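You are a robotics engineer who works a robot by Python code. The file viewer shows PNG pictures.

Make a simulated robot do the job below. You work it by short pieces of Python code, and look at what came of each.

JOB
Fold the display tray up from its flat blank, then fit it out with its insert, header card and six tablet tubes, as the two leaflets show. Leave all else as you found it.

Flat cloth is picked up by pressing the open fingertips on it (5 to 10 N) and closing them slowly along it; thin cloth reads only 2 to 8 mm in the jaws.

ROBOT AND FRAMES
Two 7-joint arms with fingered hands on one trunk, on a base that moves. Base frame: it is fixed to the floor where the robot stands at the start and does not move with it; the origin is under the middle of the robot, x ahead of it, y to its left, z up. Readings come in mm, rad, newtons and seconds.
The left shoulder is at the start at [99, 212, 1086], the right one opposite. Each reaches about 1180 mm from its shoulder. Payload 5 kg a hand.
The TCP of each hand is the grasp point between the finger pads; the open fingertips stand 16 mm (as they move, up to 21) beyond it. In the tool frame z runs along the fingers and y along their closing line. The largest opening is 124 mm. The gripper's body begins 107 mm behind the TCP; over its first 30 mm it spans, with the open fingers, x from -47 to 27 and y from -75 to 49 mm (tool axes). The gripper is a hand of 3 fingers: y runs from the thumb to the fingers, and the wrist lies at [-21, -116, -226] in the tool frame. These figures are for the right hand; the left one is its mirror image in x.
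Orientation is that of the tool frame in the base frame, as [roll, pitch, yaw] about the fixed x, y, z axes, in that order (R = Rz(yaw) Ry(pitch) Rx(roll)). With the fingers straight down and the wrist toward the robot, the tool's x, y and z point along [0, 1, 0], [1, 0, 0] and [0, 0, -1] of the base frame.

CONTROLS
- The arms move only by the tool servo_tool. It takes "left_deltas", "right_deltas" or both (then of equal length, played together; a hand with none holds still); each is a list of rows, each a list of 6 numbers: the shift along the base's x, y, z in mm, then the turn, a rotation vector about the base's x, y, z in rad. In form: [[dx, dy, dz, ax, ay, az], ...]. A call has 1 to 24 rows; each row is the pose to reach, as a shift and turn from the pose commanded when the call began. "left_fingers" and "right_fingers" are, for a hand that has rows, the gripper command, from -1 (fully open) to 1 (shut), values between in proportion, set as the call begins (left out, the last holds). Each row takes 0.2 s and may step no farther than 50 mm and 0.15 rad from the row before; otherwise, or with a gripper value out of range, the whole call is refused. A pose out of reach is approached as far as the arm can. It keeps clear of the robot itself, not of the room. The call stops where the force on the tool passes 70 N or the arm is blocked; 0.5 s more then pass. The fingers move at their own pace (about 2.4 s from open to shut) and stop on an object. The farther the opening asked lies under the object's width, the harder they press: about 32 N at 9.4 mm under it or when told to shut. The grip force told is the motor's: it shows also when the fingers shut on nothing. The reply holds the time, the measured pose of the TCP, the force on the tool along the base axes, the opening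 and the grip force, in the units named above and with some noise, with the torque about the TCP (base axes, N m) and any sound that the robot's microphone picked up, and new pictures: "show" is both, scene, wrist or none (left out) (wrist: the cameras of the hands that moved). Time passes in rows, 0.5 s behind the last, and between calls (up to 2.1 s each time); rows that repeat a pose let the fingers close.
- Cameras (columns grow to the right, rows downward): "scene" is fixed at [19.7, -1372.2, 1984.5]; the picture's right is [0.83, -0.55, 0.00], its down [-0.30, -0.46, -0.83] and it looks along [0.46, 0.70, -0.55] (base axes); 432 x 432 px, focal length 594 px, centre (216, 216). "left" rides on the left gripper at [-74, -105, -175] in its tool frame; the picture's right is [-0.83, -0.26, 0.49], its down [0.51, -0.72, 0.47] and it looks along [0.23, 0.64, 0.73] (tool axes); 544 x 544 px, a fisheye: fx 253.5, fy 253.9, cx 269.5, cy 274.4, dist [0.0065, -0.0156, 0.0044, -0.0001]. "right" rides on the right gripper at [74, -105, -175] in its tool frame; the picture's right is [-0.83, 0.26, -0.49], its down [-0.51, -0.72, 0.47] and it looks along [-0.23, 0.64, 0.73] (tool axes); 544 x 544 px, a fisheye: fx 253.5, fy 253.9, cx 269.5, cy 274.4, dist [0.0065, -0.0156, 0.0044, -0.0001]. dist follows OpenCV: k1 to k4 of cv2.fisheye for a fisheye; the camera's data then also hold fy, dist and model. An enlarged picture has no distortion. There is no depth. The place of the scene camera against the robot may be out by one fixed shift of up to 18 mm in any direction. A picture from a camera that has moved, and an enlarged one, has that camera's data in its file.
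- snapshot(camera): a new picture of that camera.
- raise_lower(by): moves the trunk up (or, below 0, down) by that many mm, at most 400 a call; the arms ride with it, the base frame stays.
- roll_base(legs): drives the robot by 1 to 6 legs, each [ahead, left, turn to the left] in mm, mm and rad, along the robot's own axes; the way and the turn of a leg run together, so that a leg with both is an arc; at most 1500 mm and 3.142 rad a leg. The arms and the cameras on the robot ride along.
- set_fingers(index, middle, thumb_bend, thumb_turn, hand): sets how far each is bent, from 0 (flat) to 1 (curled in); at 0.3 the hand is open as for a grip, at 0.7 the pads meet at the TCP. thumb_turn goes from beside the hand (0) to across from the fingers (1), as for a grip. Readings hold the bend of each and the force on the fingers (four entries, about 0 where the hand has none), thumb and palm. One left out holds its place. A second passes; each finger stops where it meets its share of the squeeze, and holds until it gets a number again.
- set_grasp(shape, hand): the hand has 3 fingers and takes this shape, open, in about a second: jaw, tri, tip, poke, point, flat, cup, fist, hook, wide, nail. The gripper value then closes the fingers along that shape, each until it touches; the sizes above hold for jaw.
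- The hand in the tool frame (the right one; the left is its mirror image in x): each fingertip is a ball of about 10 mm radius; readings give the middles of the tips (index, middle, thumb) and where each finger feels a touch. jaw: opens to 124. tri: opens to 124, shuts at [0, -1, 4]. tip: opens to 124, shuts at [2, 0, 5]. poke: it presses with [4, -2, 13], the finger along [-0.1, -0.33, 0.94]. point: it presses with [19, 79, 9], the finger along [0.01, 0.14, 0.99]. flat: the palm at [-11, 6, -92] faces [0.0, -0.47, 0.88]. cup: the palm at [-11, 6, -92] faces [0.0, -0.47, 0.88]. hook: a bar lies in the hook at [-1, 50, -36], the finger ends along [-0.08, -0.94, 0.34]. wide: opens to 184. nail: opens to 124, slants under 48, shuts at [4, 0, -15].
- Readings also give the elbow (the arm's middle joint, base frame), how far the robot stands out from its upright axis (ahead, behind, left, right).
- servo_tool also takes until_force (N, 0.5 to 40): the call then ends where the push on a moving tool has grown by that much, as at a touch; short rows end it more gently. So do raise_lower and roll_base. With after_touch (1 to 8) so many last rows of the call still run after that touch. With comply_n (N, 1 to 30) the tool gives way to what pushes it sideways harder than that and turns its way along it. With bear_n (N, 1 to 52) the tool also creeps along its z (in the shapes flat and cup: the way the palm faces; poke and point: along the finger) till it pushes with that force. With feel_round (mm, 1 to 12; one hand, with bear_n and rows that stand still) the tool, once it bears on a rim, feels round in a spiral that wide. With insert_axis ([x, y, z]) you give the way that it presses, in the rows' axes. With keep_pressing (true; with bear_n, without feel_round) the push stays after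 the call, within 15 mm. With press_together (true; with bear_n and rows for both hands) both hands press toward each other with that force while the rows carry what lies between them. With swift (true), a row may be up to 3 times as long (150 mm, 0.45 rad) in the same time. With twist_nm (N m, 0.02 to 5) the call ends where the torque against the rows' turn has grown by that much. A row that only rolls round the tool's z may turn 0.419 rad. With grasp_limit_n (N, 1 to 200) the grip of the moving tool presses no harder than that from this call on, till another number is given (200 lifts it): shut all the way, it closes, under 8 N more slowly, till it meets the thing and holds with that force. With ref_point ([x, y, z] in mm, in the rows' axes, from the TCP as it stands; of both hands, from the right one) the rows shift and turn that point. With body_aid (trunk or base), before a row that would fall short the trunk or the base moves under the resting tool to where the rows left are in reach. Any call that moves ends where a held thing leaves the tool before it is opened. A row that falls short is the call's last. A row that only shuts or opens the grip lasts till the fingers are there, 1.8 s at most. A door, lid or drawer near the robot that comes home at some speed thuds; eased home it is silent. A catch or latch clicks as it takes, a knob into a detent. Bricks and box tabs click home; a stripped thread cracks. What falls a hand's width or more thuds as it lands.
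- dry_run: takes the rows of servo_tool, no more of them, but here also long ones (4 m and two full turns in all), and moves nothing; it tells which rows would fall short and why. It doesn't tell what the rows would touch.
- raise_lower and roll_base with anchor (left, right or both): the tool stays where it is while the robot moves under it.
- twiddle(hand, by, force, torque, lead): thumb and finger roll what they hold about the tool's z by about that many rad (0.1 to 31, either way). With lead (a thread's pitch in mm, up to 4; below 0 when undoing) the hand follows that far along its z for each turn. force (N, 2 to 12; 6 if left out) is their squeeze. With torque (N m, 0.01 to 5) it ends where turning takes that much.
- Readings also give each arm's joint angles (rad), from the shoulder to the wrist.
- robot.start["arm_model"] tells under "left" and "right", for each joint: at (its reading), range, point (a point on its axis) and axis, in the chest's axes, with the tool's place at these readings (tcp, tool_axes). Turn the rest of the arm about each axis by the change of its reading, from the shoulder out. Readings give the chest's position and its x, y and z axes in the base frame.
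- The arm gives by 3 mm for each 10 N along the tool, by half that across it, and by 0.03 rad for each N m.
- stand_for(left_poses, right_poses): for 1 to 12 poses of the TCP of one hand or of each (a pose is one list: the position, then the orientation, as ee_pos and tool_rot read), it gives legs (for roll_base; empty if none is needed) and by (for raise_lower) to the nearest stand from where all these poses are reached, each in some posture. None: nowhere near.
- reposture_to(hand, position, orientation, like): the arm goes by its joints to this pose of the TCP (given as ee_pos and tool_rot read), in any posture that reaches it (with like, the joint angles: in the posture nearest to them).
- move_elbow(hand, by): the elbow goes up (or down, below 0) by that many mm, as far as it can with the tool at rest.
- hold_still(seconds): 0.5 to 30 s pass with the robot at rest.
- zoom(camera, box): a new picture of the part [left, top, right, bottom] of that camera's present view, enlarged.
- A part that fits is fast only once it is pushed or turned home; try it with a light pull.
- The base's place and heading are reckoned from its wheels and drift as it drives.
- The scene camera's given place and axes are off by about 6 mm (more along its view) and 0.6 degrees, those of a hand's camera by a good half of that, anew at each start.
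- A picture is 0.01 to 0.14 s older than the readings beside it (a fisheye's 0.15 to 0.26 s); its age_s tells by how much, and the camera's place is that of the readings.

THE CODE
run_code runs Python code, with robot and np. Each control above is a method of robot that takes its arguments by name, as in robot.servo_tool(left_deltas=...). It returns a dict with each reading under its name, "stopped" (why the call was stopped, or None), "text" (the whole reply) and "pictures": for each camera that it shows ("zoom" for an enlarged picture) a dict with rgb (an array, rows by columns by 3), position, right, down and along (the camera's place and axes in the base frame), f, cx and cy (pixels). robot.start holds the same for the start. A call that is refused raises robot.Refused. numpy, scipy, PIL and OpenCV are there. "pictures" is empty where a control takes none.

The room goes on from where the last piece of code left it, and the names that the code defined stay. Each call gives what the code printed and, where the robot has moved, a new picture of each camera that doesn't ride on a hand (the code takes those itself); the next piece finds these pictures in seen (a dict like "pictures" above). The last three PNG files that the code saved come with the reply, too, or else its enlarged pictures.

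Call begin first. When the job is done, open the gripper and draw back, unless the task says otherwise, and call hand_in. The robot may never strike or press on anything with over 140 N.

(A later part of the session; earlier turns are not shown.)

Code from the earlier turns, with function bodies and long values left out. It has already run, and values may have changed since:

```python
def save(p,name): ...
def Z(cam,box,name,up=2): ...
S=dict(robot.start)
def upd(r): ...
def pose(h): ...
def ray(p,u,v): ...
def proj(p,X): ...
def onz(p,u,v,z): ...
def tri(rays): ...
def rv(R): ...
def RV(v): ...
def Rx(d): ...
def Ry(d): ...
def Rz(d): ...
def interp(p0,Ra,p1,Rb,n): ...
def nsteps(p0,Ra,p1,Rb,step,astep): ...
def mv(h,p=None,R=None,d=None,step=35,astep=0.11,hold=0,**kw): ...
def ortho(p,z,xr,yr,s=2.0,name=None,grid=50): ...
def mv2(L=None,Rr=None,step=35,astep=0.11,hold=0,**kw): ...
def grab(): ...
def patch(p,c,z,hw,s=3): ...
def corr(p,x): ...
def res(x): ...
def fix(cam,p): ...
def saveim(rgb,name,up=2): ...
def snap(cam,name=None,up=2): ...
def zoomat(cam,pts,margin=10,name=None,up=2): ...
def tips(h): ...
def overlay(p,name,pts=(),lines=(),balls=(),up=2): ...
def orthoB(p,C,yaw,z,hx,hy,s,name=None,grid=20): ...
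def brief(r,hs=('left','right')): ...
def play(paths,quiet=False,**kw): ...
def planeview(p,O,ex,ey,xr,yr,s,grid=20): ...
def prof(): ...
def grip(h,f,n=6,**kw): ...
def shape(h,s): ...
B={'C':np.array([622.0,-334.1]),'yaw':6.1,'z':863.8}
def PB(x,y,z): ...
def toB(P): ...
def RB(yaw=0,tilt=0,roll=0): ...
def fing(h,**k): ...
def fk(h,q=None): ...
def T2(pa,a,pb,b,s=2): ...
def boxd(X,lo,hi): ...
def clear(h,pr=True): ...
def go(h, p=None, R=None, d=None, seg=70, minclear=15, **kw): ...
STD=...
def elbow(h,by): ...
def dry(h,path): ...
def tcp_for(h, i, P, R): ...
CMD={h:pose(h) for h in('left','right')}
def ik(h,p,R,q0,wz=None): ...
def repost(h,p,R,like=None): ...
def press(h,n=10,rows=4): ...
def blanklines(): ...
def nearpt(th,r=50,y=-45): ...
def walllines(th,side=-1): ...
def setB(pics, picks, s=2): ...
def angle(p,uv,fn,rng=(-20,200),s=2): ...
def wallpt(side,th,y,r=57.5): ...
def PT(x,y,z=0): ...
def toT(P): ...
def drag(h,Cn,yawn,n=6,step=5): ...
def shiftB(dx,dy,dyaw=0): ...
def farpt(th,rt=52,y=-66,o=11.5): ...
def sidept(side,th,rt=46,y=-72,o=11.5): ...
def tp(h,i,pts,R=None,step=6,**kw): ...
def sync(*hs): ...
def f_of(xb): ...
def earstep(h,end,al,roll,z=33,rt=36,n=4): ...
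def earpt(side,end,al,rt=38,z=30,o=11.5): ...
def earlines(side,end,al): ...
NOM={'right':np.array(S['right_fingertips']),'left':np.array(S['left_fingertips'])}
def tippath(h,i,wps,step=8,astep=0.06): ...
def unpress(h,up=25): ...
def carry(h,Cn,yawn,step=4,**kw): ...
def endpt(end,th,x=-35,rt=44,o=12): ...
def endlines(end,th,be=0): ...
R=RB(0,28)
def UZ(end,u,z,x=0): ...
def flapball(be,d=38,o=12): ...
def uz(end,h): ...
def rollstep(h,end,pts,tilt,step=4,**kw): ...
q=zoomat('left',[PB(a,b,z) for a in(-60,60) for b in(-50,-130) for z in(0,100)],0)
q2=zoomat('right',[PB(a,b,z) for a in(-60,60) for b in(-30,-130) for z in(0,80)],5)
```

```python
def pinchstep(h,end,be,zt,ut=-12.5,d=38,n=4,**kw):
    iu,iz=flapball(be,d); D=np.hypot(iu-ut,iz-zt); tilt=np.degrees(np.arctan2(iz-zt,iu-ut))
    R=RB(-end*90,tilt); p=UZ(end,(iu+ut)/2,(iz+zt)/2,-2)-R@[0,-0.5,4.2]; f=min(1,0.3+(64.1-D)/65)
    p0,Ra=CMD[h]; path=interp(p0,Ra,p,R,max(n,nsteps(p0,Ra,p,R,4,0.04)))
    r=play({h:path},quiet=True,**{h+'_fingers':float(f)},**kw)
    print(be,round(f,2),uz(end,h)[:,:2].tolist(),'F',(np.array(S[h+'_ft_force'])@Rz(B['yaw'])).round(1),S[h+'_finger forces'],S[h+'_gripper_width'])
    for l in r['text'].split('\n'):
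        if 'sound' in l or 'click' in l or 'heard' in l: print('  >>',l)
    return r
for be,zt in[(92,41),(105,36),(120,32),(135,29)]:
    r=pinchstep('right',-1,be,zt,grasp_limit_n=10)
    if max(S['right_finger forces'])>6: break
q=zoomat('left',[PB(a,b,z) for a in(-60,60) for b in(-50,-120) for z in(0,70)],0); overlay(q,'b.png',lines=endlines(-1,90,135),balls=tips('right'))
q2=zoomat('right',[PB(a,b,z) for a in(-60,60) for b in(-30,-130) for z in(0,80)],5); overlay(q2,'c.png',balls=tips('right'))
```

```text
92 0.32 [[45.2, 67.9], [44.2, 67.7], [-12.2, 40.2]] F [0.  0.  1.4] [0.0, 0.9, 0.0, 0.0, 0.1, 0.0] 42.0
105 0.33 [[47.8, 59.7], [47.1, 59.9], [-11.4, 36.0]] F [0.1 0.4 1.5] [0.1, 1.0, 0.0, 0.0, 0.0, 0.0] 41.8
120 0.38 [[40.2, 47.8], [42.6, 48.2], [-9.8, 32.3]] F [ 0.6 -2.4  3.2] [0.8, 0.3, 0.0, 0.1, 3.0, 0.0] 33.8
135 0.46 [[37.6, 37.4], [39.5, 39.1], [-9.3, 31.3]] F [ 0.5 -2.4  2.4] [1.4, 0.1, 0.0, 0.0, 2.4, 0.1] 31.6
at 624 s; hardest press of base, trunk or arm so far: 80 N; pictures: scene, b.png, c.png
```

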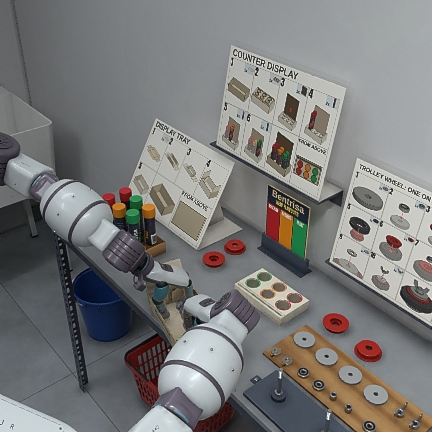

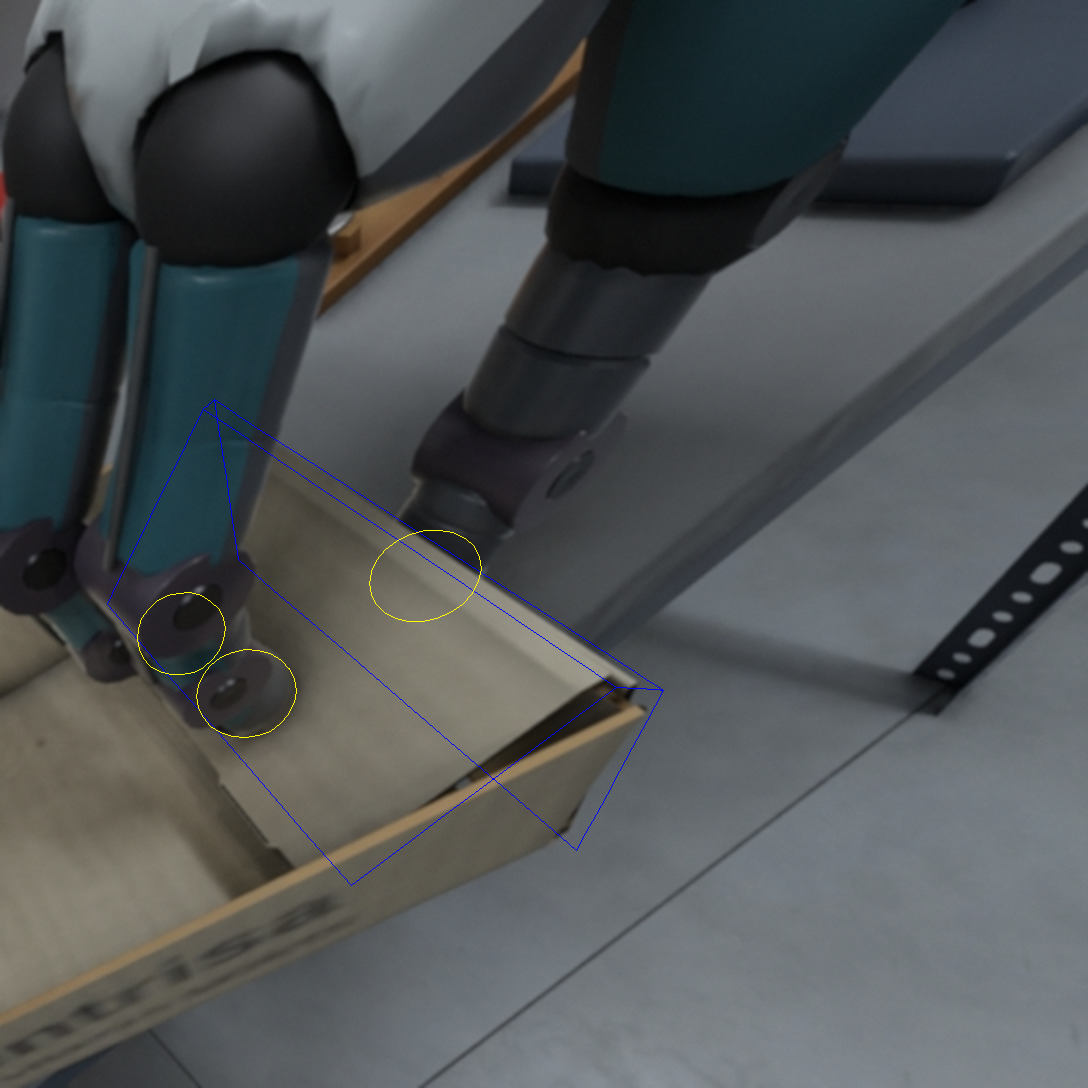

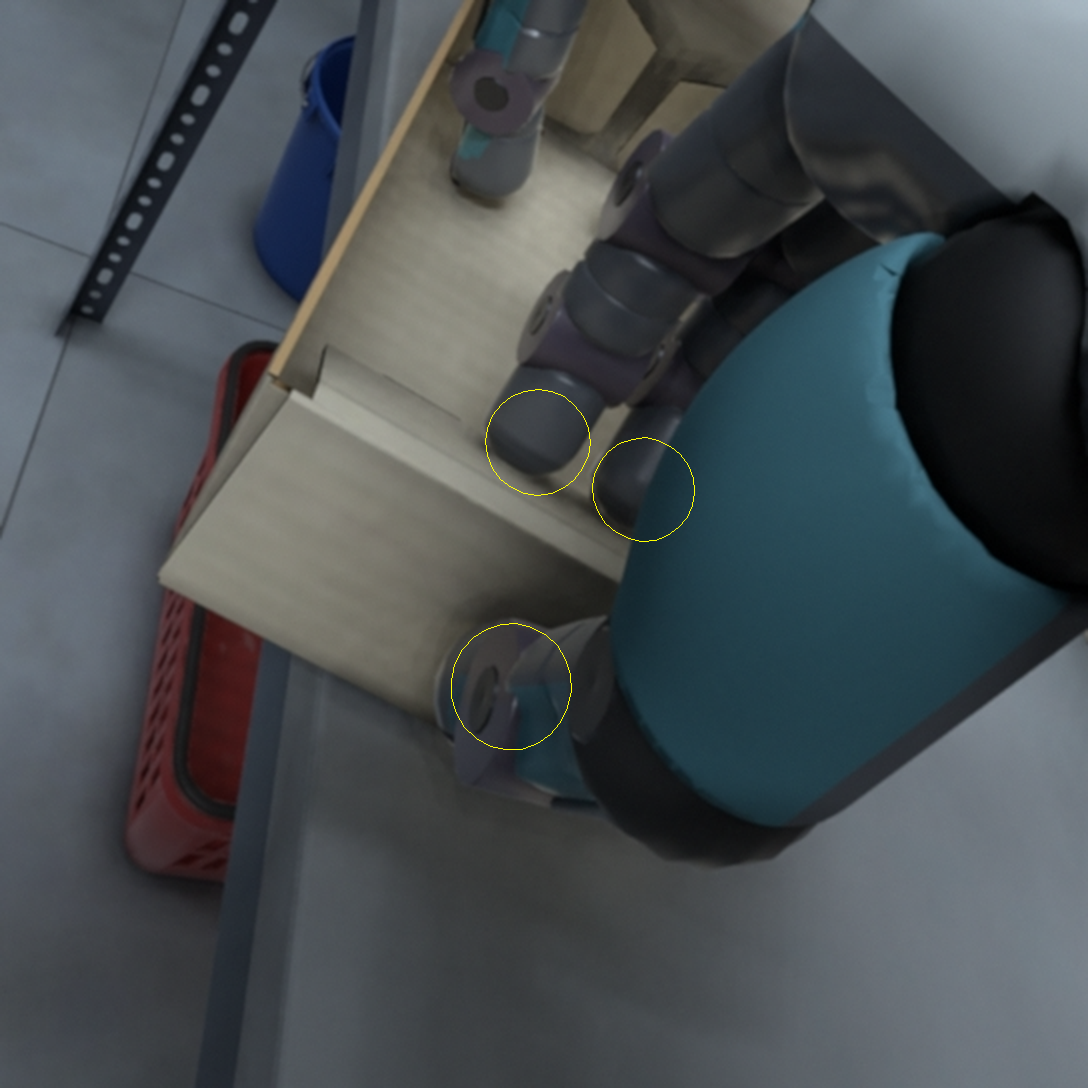

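```python
for be,zt in[(148,27),(160,24),(170,22),(180,21)]:
    r=pinchstep('right',-1,be,zt,ut=-11.5)
    if max(S['right_finger forces'])>9: break
print(r['text'])
q=zoomat('left',[PB(a,b,z) for a in(-60,60) for b in(-70,-110) for z in(0,60)],0); overlay(q,'b.png')
```

```text
148 0.56 [[33.6, 33.2], [35.4, 33.9], [-9.1, 30.0]] F [ 0.1 -2.2  3.8] [1.2, 0.0, 0.0, 0.1, 3.3, 0.0] 27.4
160 0.66 [[24.7, 26.9], [26.3, 28.1], [-9.2, 27.9]] F [-0.7 -6.7  5.5] [1.6, 0.0, 0.1, 0.0, 7.7, 0.0] 23.1
170 0.75 [[22.1, 24.3], [24.0, 24.7], [-10.1, 25.2]] F [ 0.9 -1.1  6.4] [5.1, 0.7, 0.1, 0.0, 6.8, 0.0] 20.1
180 0.85 [[22.2, 25.2], [24.2, 24.5], [-9.1, 28.5]] F [-1.1  3.5  7.9] [8.6, 2.3, 0.0, 0.0, 5.4, 0.0] 20.0
time: 629.8
left_ee_pos: [577.5, -311.7, 878.6]
left_tool_rot: [-3.14, 0.006, 1.458]
left_ft_force: [2.9, -0.5, 15.3]
left_still pressing with: 16
left_ft_torque: [-0.1, 0.19, -0.02]
left_gripper_width: 25.5
left_grasp_force: 0.0
left_shape: jaw
left_bend: [0.62, 0.62, 0.62, 1.0]
left_finger forces: [7.3, 0.1, 0.0, 0.1, 10.1, 0.0]
left_fingertips: [[-8.8, 22.5, 5.0], [15.1, 21.5, 4.1], [-0.7, -23.5, 4.2]]
left_touch: [[-13.6, 22.9, 15.6], -, [-5.0, -28.1, 15.6]]
left_joint angles: [1.656, 0.536, -1.796, 1.696, 0.686, -1.049, 1.377]
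left_elbow: [289.0, 104.4, 1242.1]
right_ee_pos: [563.5, -454.8, 893.2]
right_tool_rot: [-3.111, 0.003, 3.031]
right_ft_force: [-0.7, 3.6, 7.9]
right_ft_torque: [0.12, 0.01, -0.07]
right_gripper_width: 20.0
right_grasp_force: 10.1
right_shape: jaw
right_bend: [0.67, 0.66, 0.64, 1.0]
right_finger forces: [8.6, 2.3, 0.0, 0.0, 5.4, 0.0]
right_fingertips: [[8.6, 15.2, 3.7], [-14.4, 17.2, 4.4], [0.2, -16.1, 1.4]]
right_touch: [[8.8, 9.6, 6.7], [-15.0, 8.9, 6.1], [-0.2, -7.0, 1.6]]
right_joint angles: [1.236, 0.663, -1.042, 1.44, 1.553, -1.204, -0.906]
right_elbow: [199.7, -801.7, 1120.1]
right joints allow a turn about the tool's z of: [1.92, -2.269]
trunk travel left (down, up): [-519.0, 45.0]
robot x, y, heading: [-171.6, -321.9, 0.002]
stands out: [821.0, 260.0, 511.0, 577.0]
chest position: [-153.5, -318.9, 1341.0]
chest axes: [[0.9596, -0.0019, -0.2813], [0.0018, 1.0, -0.0004], [0.2813, -0.0001, 0.9596]]
hardest press of base, trunk or arm so far: 80 N
stops so far: 1
at 630 s; hardest press of base, trunk or arm so far: 80 N; pictures: scene, b.png
```

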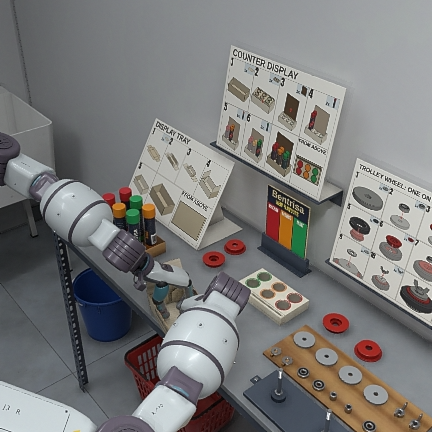

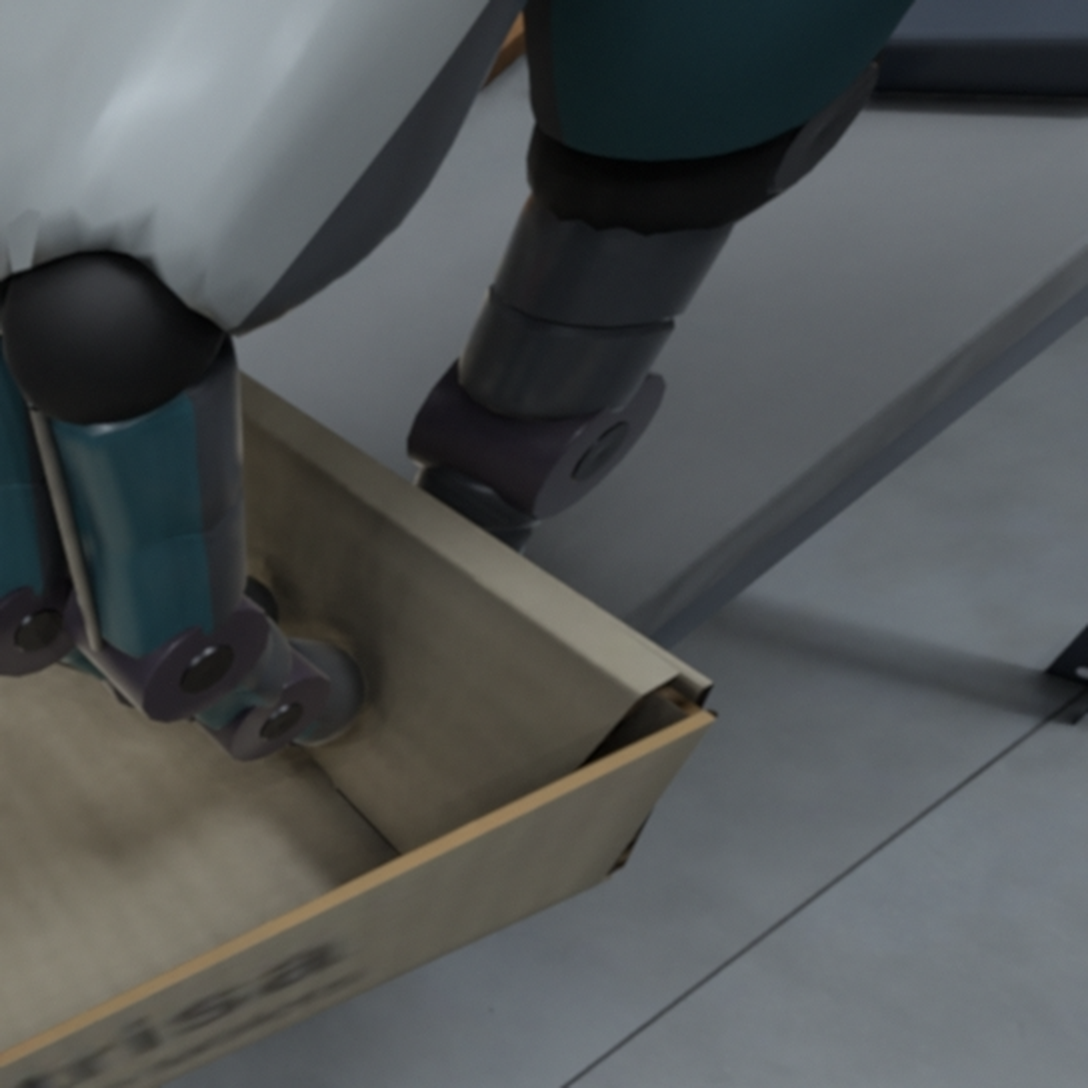

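```python
def st(h,end,r):
    print(uz(end,h)[:,:2].tolist(),'F',(np.array(S[h+'_ft_force'])@Rz(B['yaw'])).round(1),S[h+'_finger forces'],S[h+'_gripper_width'],S[h+'_grasp_force'])
    for l in r['text'].split('\n'):
        if l.split(':')[0] not in STD and 'touch' not in l and 'pressing' not in l and 'mean force' not in l: print('  >>',l)
for k in range(4):
    r=mv('right',d=[0,0,2],step=1,hold=1,quiet=True,right_fingers=1.0); st('right',-1,r)
    if S['right_ft_force'][2]<-2 or S['right_gripper_width']<12: break
q=zoomat('left',[PB(a,b,z) for a in(-60,60) for b in(-70,-110) for z in(0,60)],0); overlay(q,'b.png')
```

```text
[[21.9, 25.4], [23.5, 26.3], [-9.3, 28.7]] F [0.1 3.6 5.1] [7.6, 2.1, 0.1, 0.1, 5.1, 0.0] 20.3 10.2
[[21.1, 24.5], [23.5, 24.6], [-10.6, 26.2]] F [-0.5  2.1  2.1] [5.3, 1.9, 0.0, 0.0, 4.3, 0.0] 18.4 9.9
[[20.7, 24.2], [23.0, 24.8], [-10.4, 26.7]] F [-1.4  3.4  1. ] [5.8, 2.2, 0.0, 0.0, 4.9, 0.0] 16.3 10.0
[[21.2, 26.5], [22.5, 26.8], [-10.9, 28.8]] F [-0.8  2.5 -0.2] [4.6, 2.1, 0.0, 0.0, 4.3, 0.0] 16.1 10.1
at 634 s; hardest press of base, trunk or arm so far: 80 N; pictures: scene, b.png
```

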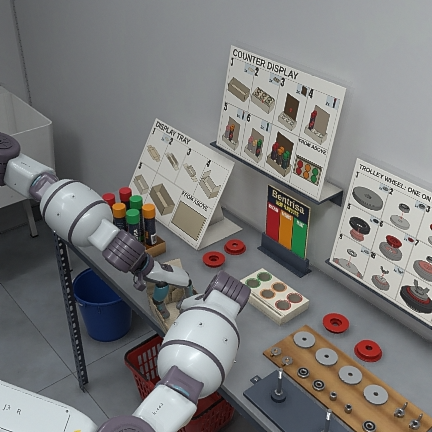

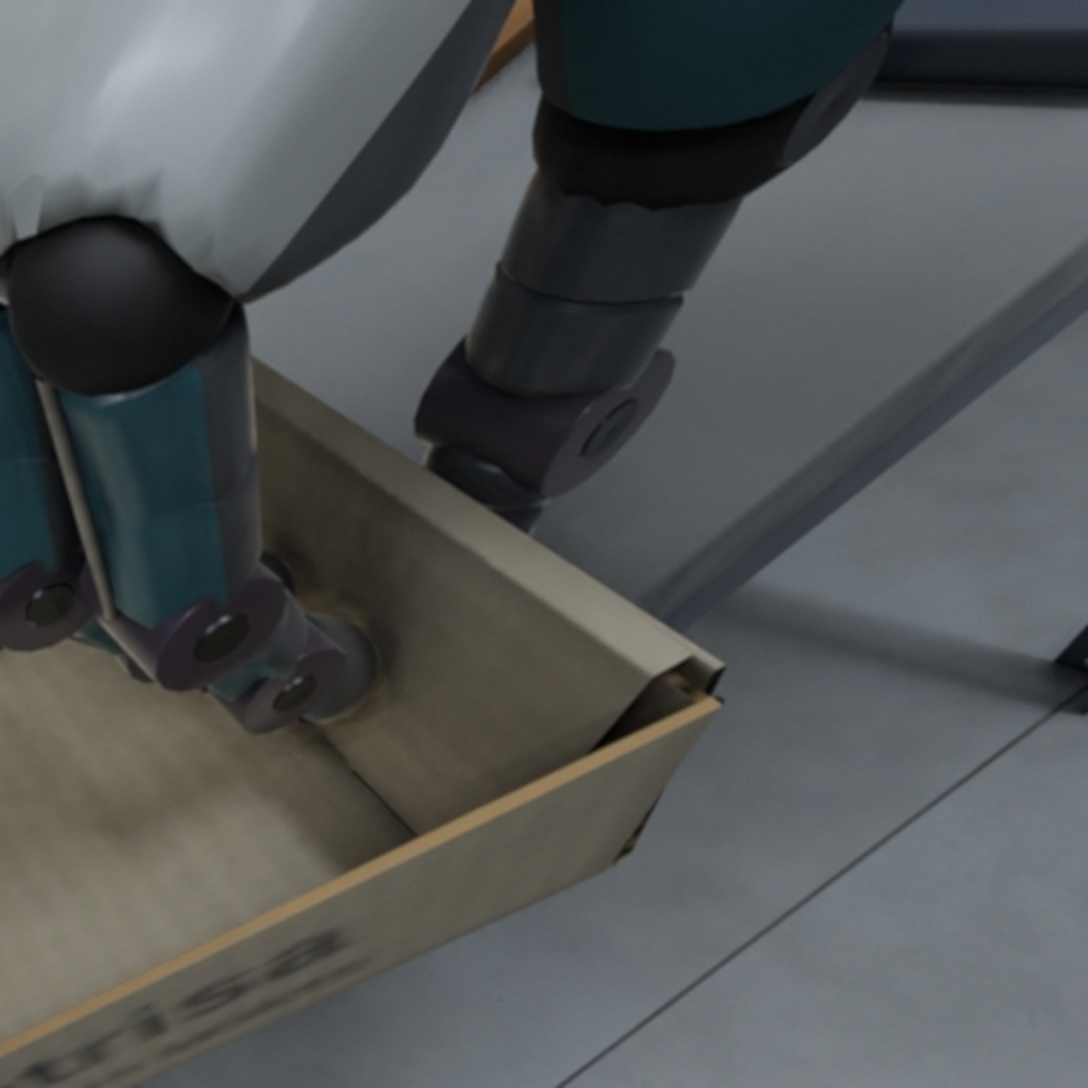

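```python
for lim in(16,24,32):
    r=grip('right',1.0,n=6,quiet=True,grasp_limit_n=lim); st('right',-1,r)
    if 'click' in r['text']: break
q=zoomat('left',[PB(a,b,z) for a in(-60,60) for b in(-70,-110) for z in(0,60)],0); overlay(q,'b.png')
```

```text
[[15.4, 26.6], [15.6, 28.2], [-9.9, 28.1]] F [ 0.5 -1.6  0.3] [5.0, 2.9, 0.0, 0.1, 9.9, 0.0] 11.5 16.2
[[11.5, 27.6], [13.3, 27.9], [-8.9, 29.1]] F [ 0.8 -2.9  0.6] [10.1, 5.5, 0.0, 0.0, 18.1, 0.0] 7.8 24.2
[[12.4, 27.2], [11.5, 28.8], [-9.1, 29.8]] F [ 1.  -2.8 -0.3] [16.0, 7.2, 0.0, 0.0, 25.7, 0.0] 6.1 31.8
at 639 s; hardest press of base, trunk or arm so far: 80 N; pictures: scene, b.png
```

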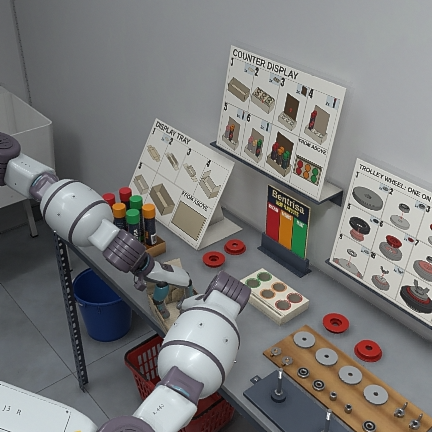

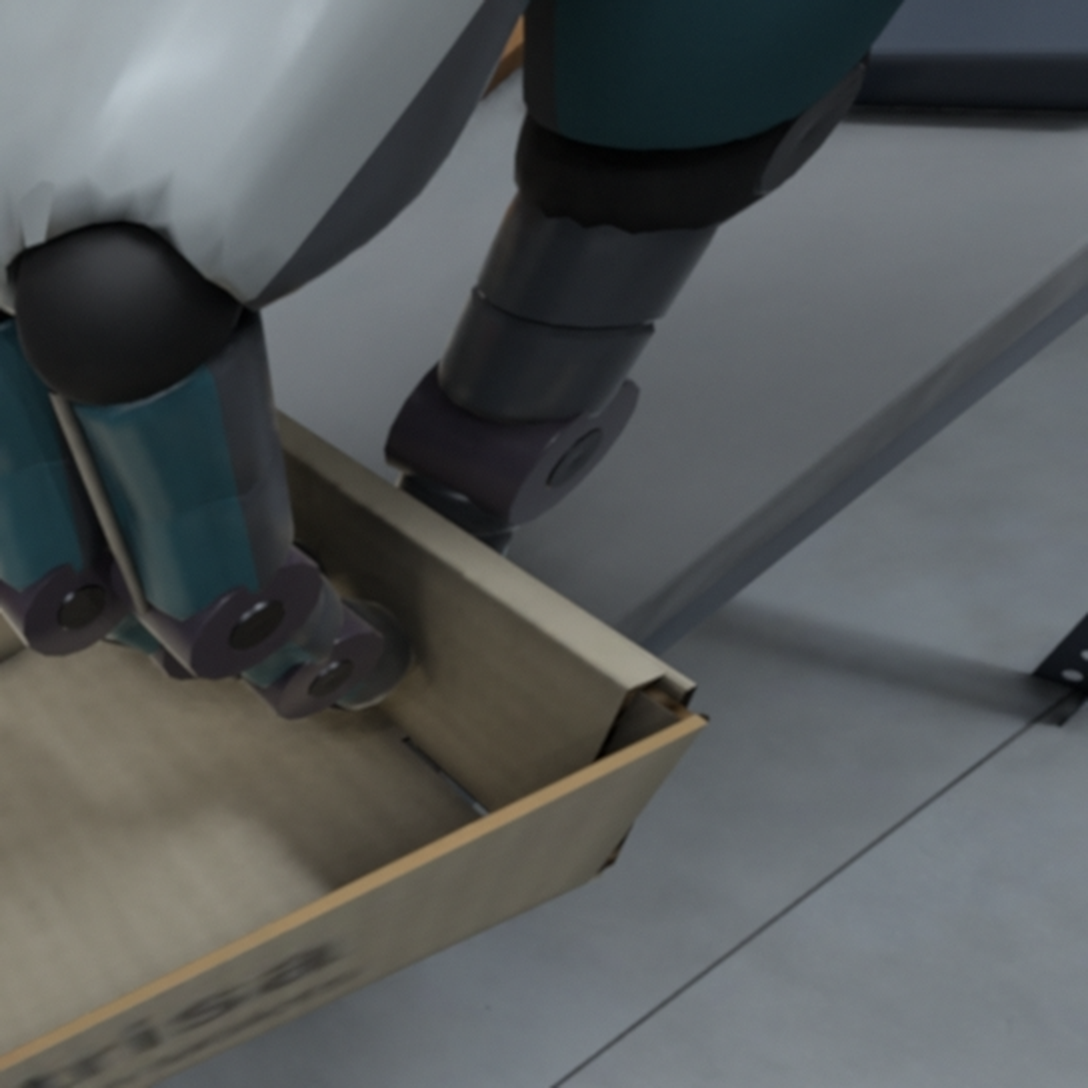

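```python
r=grip('right',1.0,n=3,quiet=True,grasp_limit_n=14); st('right',-1,r)
r=mv('right',d=[0,0,-3],step=1,hold=2,quiet=True); st('right',-1,r)
r=mv('right',d=[0,0,3],step=1,hold=1,quiet=True); st('right',-1,r)
r=grip('right',0.55,n=6,quiet=True); st('right',-1,r)
q=zoomat('left',[PB(a,b,z) for a in(-60,60) for b in(-70,-110) for z in(0,60)],0); overlay(q,'b.png')
```

```text
[[12.3, 27.6], [13.2, 28.6], [-9.7, 29.7]] F [ 1.1 -2.6  0. ] [6.5, 3.2, 0.0, 0.0, 12.2, 0.1] 5.1 14.5
[[13.1, 26.7], [13.4, 28.0], [-9.2, 28.8]] F [ 1.1 -2.9  3.1] [6.1, 2.8, 0.0, 0.0, 12.7, 0.0] 5.9 14.0
[[15.4, 26.3], [15.4, 28.0], [-7.2, 28.8]] F [ 0.7 -4.4  0.2] [5.7, 2.0, 0.0, 0.0, 11.5, 0.0] 5.5 14.2
[[27.3, 27.0], [27.4, 25.6], [-20.4, 28.2]] F [-0.9  0.4 -0.3] [0.1, 0.1, 0.0, 0.1, 0.0, 0.0] 27.4 0.0
at 646 s; hardest press of base, trunk or arm so far: 80 N; pictures: scene, b.png
```

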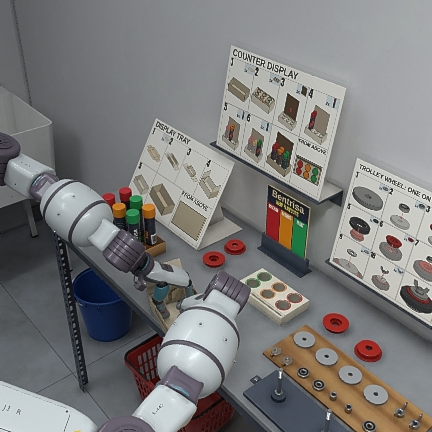

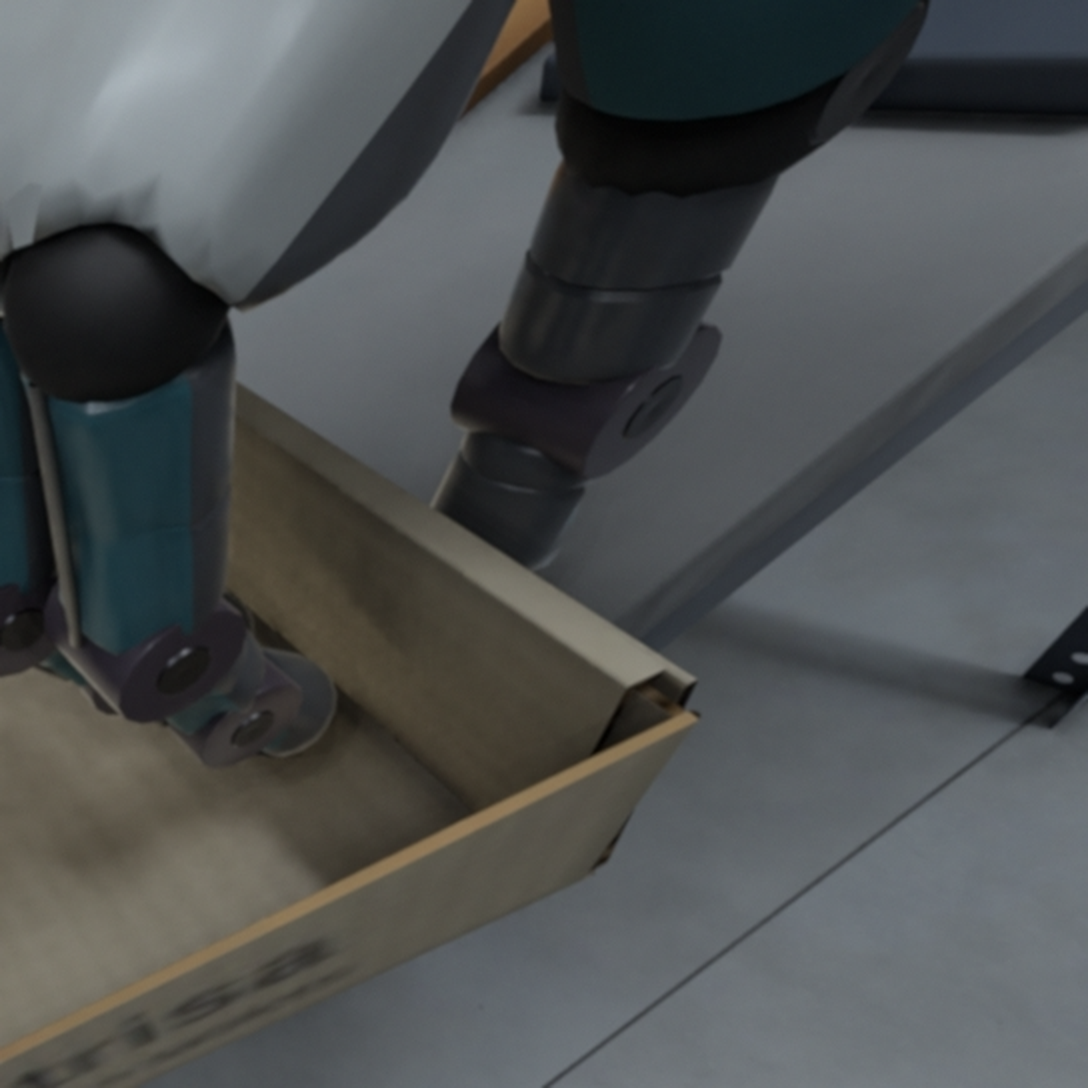

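```python
r=mv('right',d=[0,0,70],step=10,quiet=True)
r=go('right',PB(0,-190,130),RB(80,0))
q=zoomat('left',[PB(a,b,z) for a in(-50,55) for b in(-90,-100) for z in(0,25)],0); overlay(q,'a.png')
q2=zoomat('right',[PB(a,b,z) for a in(-60,60) for b in(-110,100) for z in(0,60)],5); overlay(q2,'b.png',lines=walllines(90,1)+walllines(90,-1))
```

```text
R p [ 555.3 -547.1  991.4] F [-0.6  0.4  0.1] w 27.4 ff [0.1, 0.0, 0.1, 0.1, 0.0, 0.1] err [ 0.4  3.4 -2.4] 0.2
  > left_still pressing with: 16
  > left_touch: [[-13.8, 21.8, 14.8], -, [-5.4, -27.9, 16.2]]
right clear axles 153 elbow [158.5, -873.0, 1165.5] q [ 1.27  0.86 -0.95  1.57  1.63 -1.24 -0.76]
at 650 s; hardest press of base, trunk or arm so far: 80 N; pictures: scene, a.png, b.png
```

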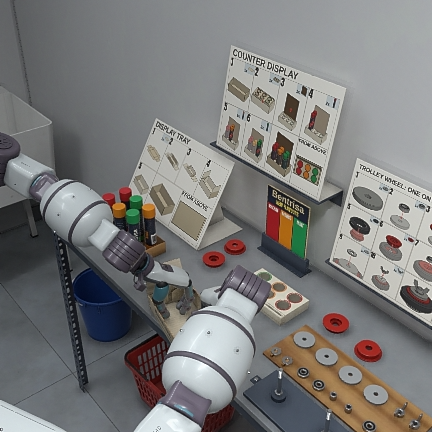

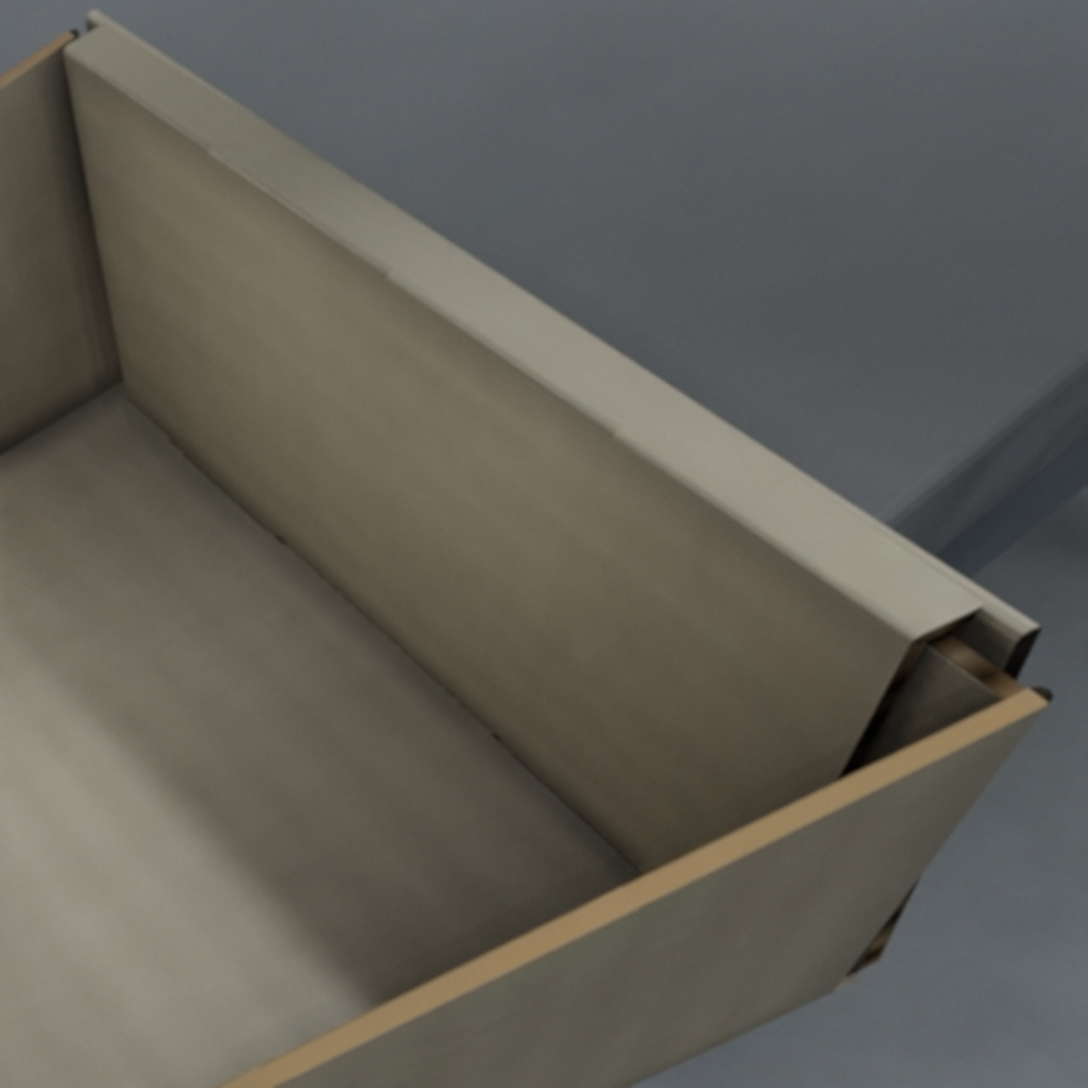

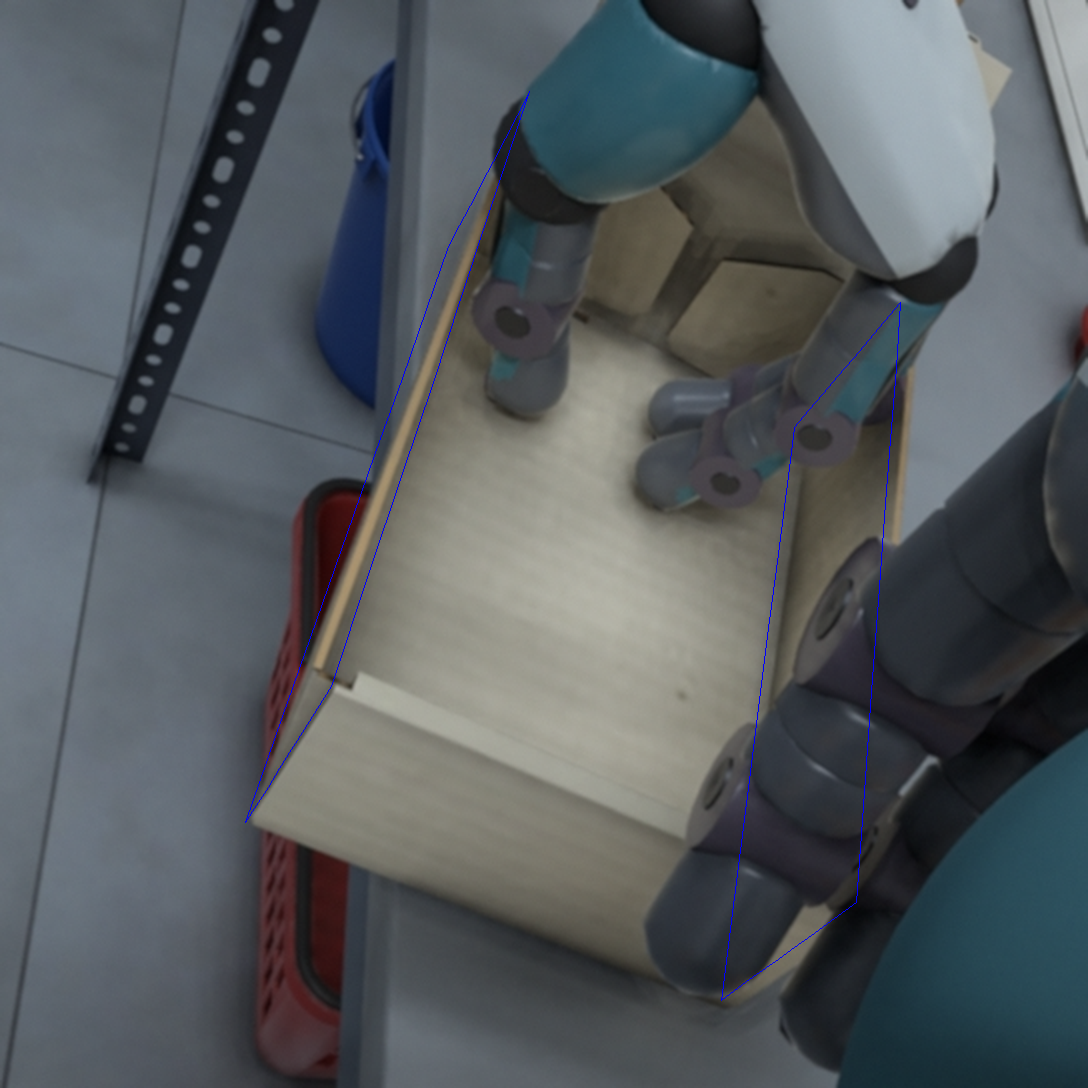

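```python
unpress('left',25)
r=go('left',PB(-3,52,130),step=12)
r=go('left',PB(-150,200,190),RB(-30,0))
r=go('right',PB(0,-130,110),RB(90,0),right_fingers=0.45); sync('left','right')
q=zoomat('left',[PB(a,b,z) for a in(-60,60) for b in(-110,140) for z in(0,60)],5); overlay(q,'a.png',lines=walllines(90,1)+walllines(90,-1))
q2=zoomat('right',[PB(a,b,z) for a in(-60,60) for b in(-110,120) for z in(0,60)],5); overlay(q2,'b.png',lines=walllines(90,1)+walllines(90,-1)+earlines(1,1,90)+earlines(-1,1,90))
```

```text
L p [ 578.4 -311.3  994.4] F [-0.2 -1.4  0. ] w 23.7 ff [0.1, 0.0, 0.0, 0.0, 0.1, 0.1] err [-0.5 -1.6  0.6] 0.1
left clear tube4 210 elbow [288.7, 118.3, 1305.5] q [ 1.8   0.57 -1.74  1.79  0.84 -1.15  1.32]
L p [ 450.6 -146.9 1053.6] F [ 0.   0.1 -0.4] w 23.7 ff [0.0, 0.1, 0.1, 0.0, 0.0, 0.0] err [ 1.3 -0.7 -0.2] 0.3
left clear tube3 229 elbow [121.9, 302.7, 1346.4] q [ 1.94  1.1  -1.79  2.14  1.18 -0.84  0.56]
R p [ 563.4 -489.3  971.6] F [-0.9  0.8  0.5] w 33.3 ff [0.0, 0.1, 0.1, 0.0, 0.1, 0.1] err [ 1.8  1.6 -2.2] 0.3
right clear axles 150 elbow [194.7, -831.7, 1151.8] q [ 1.3   0.74 -0.99  1.5   1.64 -1.28 -0.88]
at 661 s; hardest press of base, trunk or arm so far: 80 N; pictures: scene, a.png, b.png
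```

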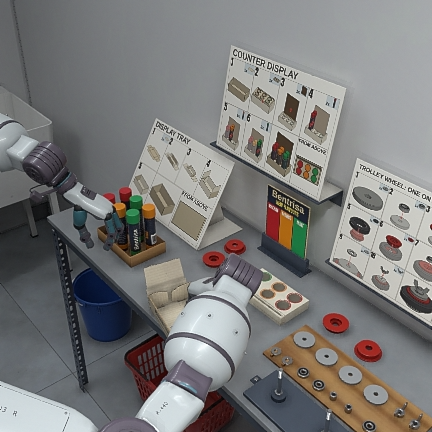

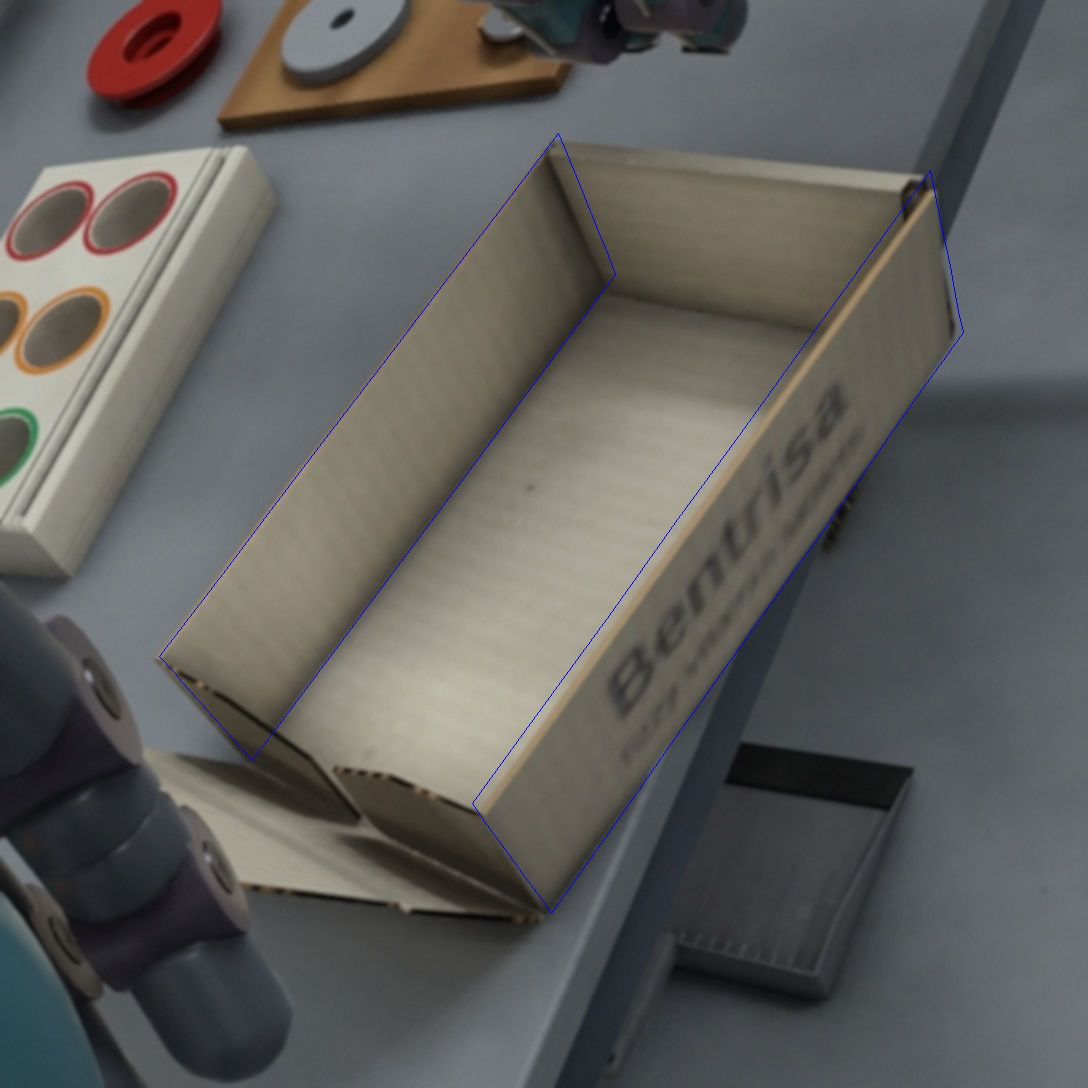

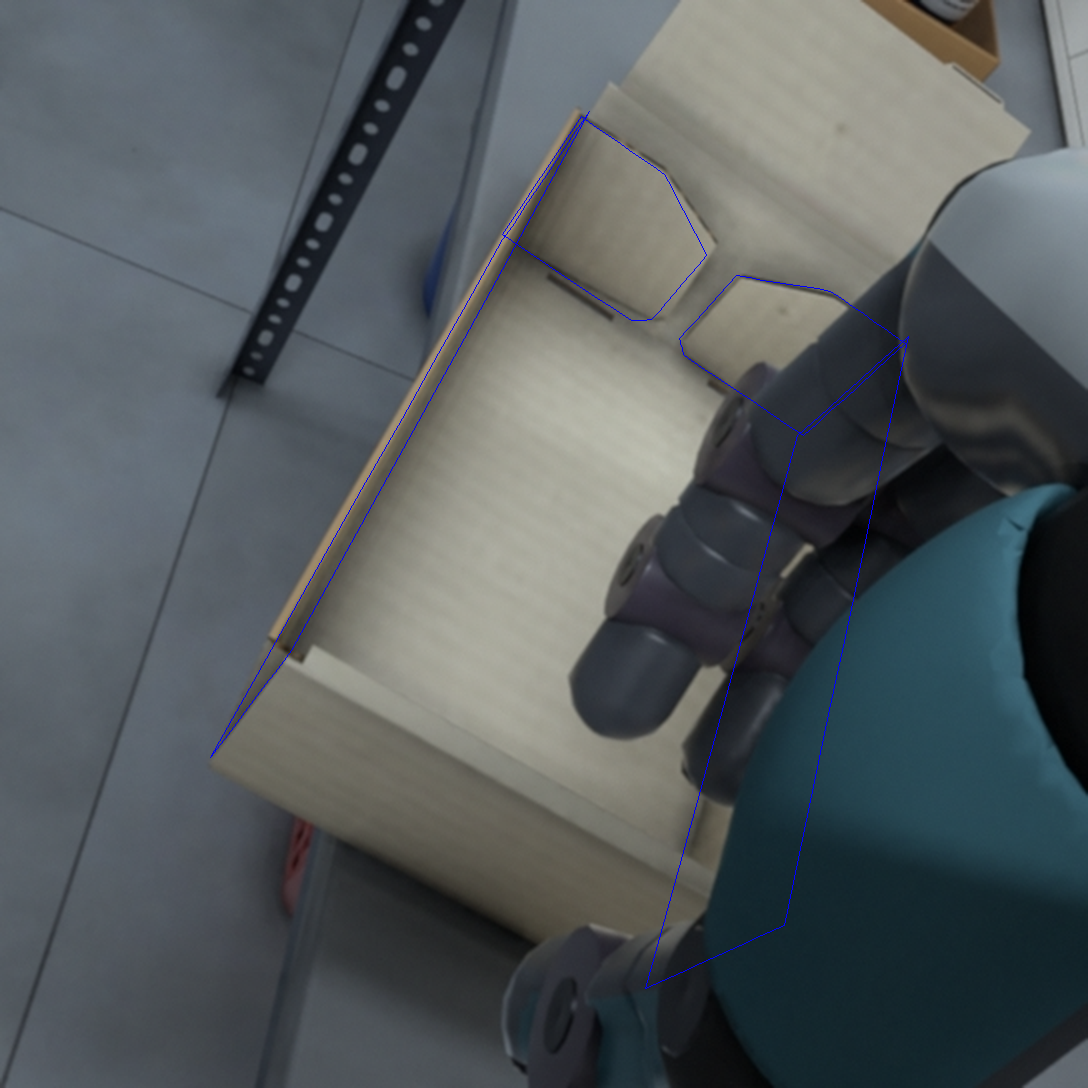

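```python
shiftB(0.5,1,0)
r=mv('right',UZ(-1,2,90,-2),RB(90,0),step=15,quiet=True)
r=mv('right',UZ(-1,2,40,-2),step=6,quiet=True)
r=grip('right',1.0,n=8,quiet=True,grasp_limit_n=18); st('right',-1,r)
def carrypath(h,Cn,yawn,step=6,dz=0):
    p,R=CMD[h]; C0=PB(0,0,0); Cn=np.array([Cn[0],Cn[1],B['z']]); dy=yawn-B['yaw']
    n=int(max(np.linalg.norm(Cn-C0)/step,abs(dy)/2,1))
    return [(C0+(Cn-C0)*i/n+Rz(dy*i/n)@(p-C0)+[0,0,dz*min(1,i/2)],Rz(dy*i/n)@R) for i in range(1,n+1)]
path=carrypath('right',PT(82,-25),40,dz=1)
dry('right',path)
```

```text
B [ 576.73 -360.77] -6.4 T [ 42.56 -22.07   0.  ]
[[12.2, 37.2], [11.7, 35.5], [-9.0, 37.7]] F [-0.1 -0.1  0.5] [9.2, 6.4, 0.1, 0.0, 15.5, 0.0] 3.1 17.8
every row is in reach
right fingertips at the last pose, as now bent (base frame): [[664.0, -435.0, 902.0], [684.0, -419.0, 901.0], [685.0, -446.0, 903.0]]
at 668 s; hardest press of base, trunk or arm so far: 80 N; pictures: scene
```

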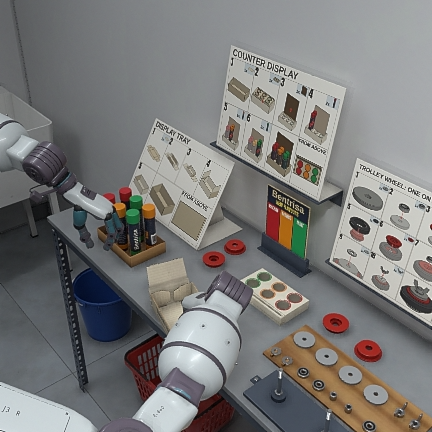

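```python
k=len(path)//2
r=play({'right':path[:k]}); clear('right')
r=play({'right':path[k:]}); clear('right')
B['C']=PT(82,-25)[:2]; B['yaw']=40
r=mv('right',d=[0,0,-1],quiet=True)
grip('right',0.6,n=5,quiet=True)
r=mv('right',d=[0,0,70],step=10,quiet=True)
r=go('right',PB(-3,-45,120),RB(0,0)); sync('left','right')
q=zoomat('left',[PB(a,b,z) for a in(-60,60) for b in(-110,140) for z in(0,60)],15); overlay(q,'a.png',lines=walllines(90,1)+walllines(90,-1))
q2=zoomat('right',[PB(a,b,z) for a in(-60,60) for b in(-110,120) for z in(0,60)],5); overlay(q2,'b.png',lines=walllines(90,1)+walllines(90,-1))
```

```text
R p [ 620.6 -456.7  905.5] F [-0.2 -0.3 -0.9] w 3.4 ff [9.0, 6.8, 0.1, 0.0, 16.1, 0.0] err [-0.  -0.8  0.7] 0.3
  > right_touch: [[9.0, 3.2, 4.2], [-15.3, 2.3, 3.1], [-0.3, -4.1, 3.2]]
right clear axles 86 elbow [262.9, -728.2, 1140.5] q [ 1.36  0.48 -1.04  1.05  1.7  -1.48 -1.42]
R p [ 676.2 -437.3  905.6] F [-0.7  0.1 -0.3] w 2.6 ff [9.2, 7.1, 0.1, 0.0, 16.0, 0.0] err [-2.2 -0.8  0.8] 0.1
  > right_touch: [[9.0, 3.5, 4.4], [-15.9, 1.2, 3.5], [-0.6, -4.1, 3.1]]
right clear shelf 103 elbow [336.9, -519.6, 1229.6] q [ 1.61  0.05 -1.23  0.16  1.73 -1.75 -2.17]
R p [ 640.4 -394.9  985.6] F [-0.4 -0.2  0.5] w 25.1 ff [0.0, 0.1, 0.0, 0.1, 0.0, 0.1] err [-2.5  0.9  1.8] 0.1
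right clear axles 181 elbow [239.3, -785.6, 1171.3] q [ 1.4   0.62 -1.15  1.54  1.12 -1.05  0.14]
at 685 s; hardest press of base, trunk or arm so far: 80 N; pictures: scene, a.png, b.png
```

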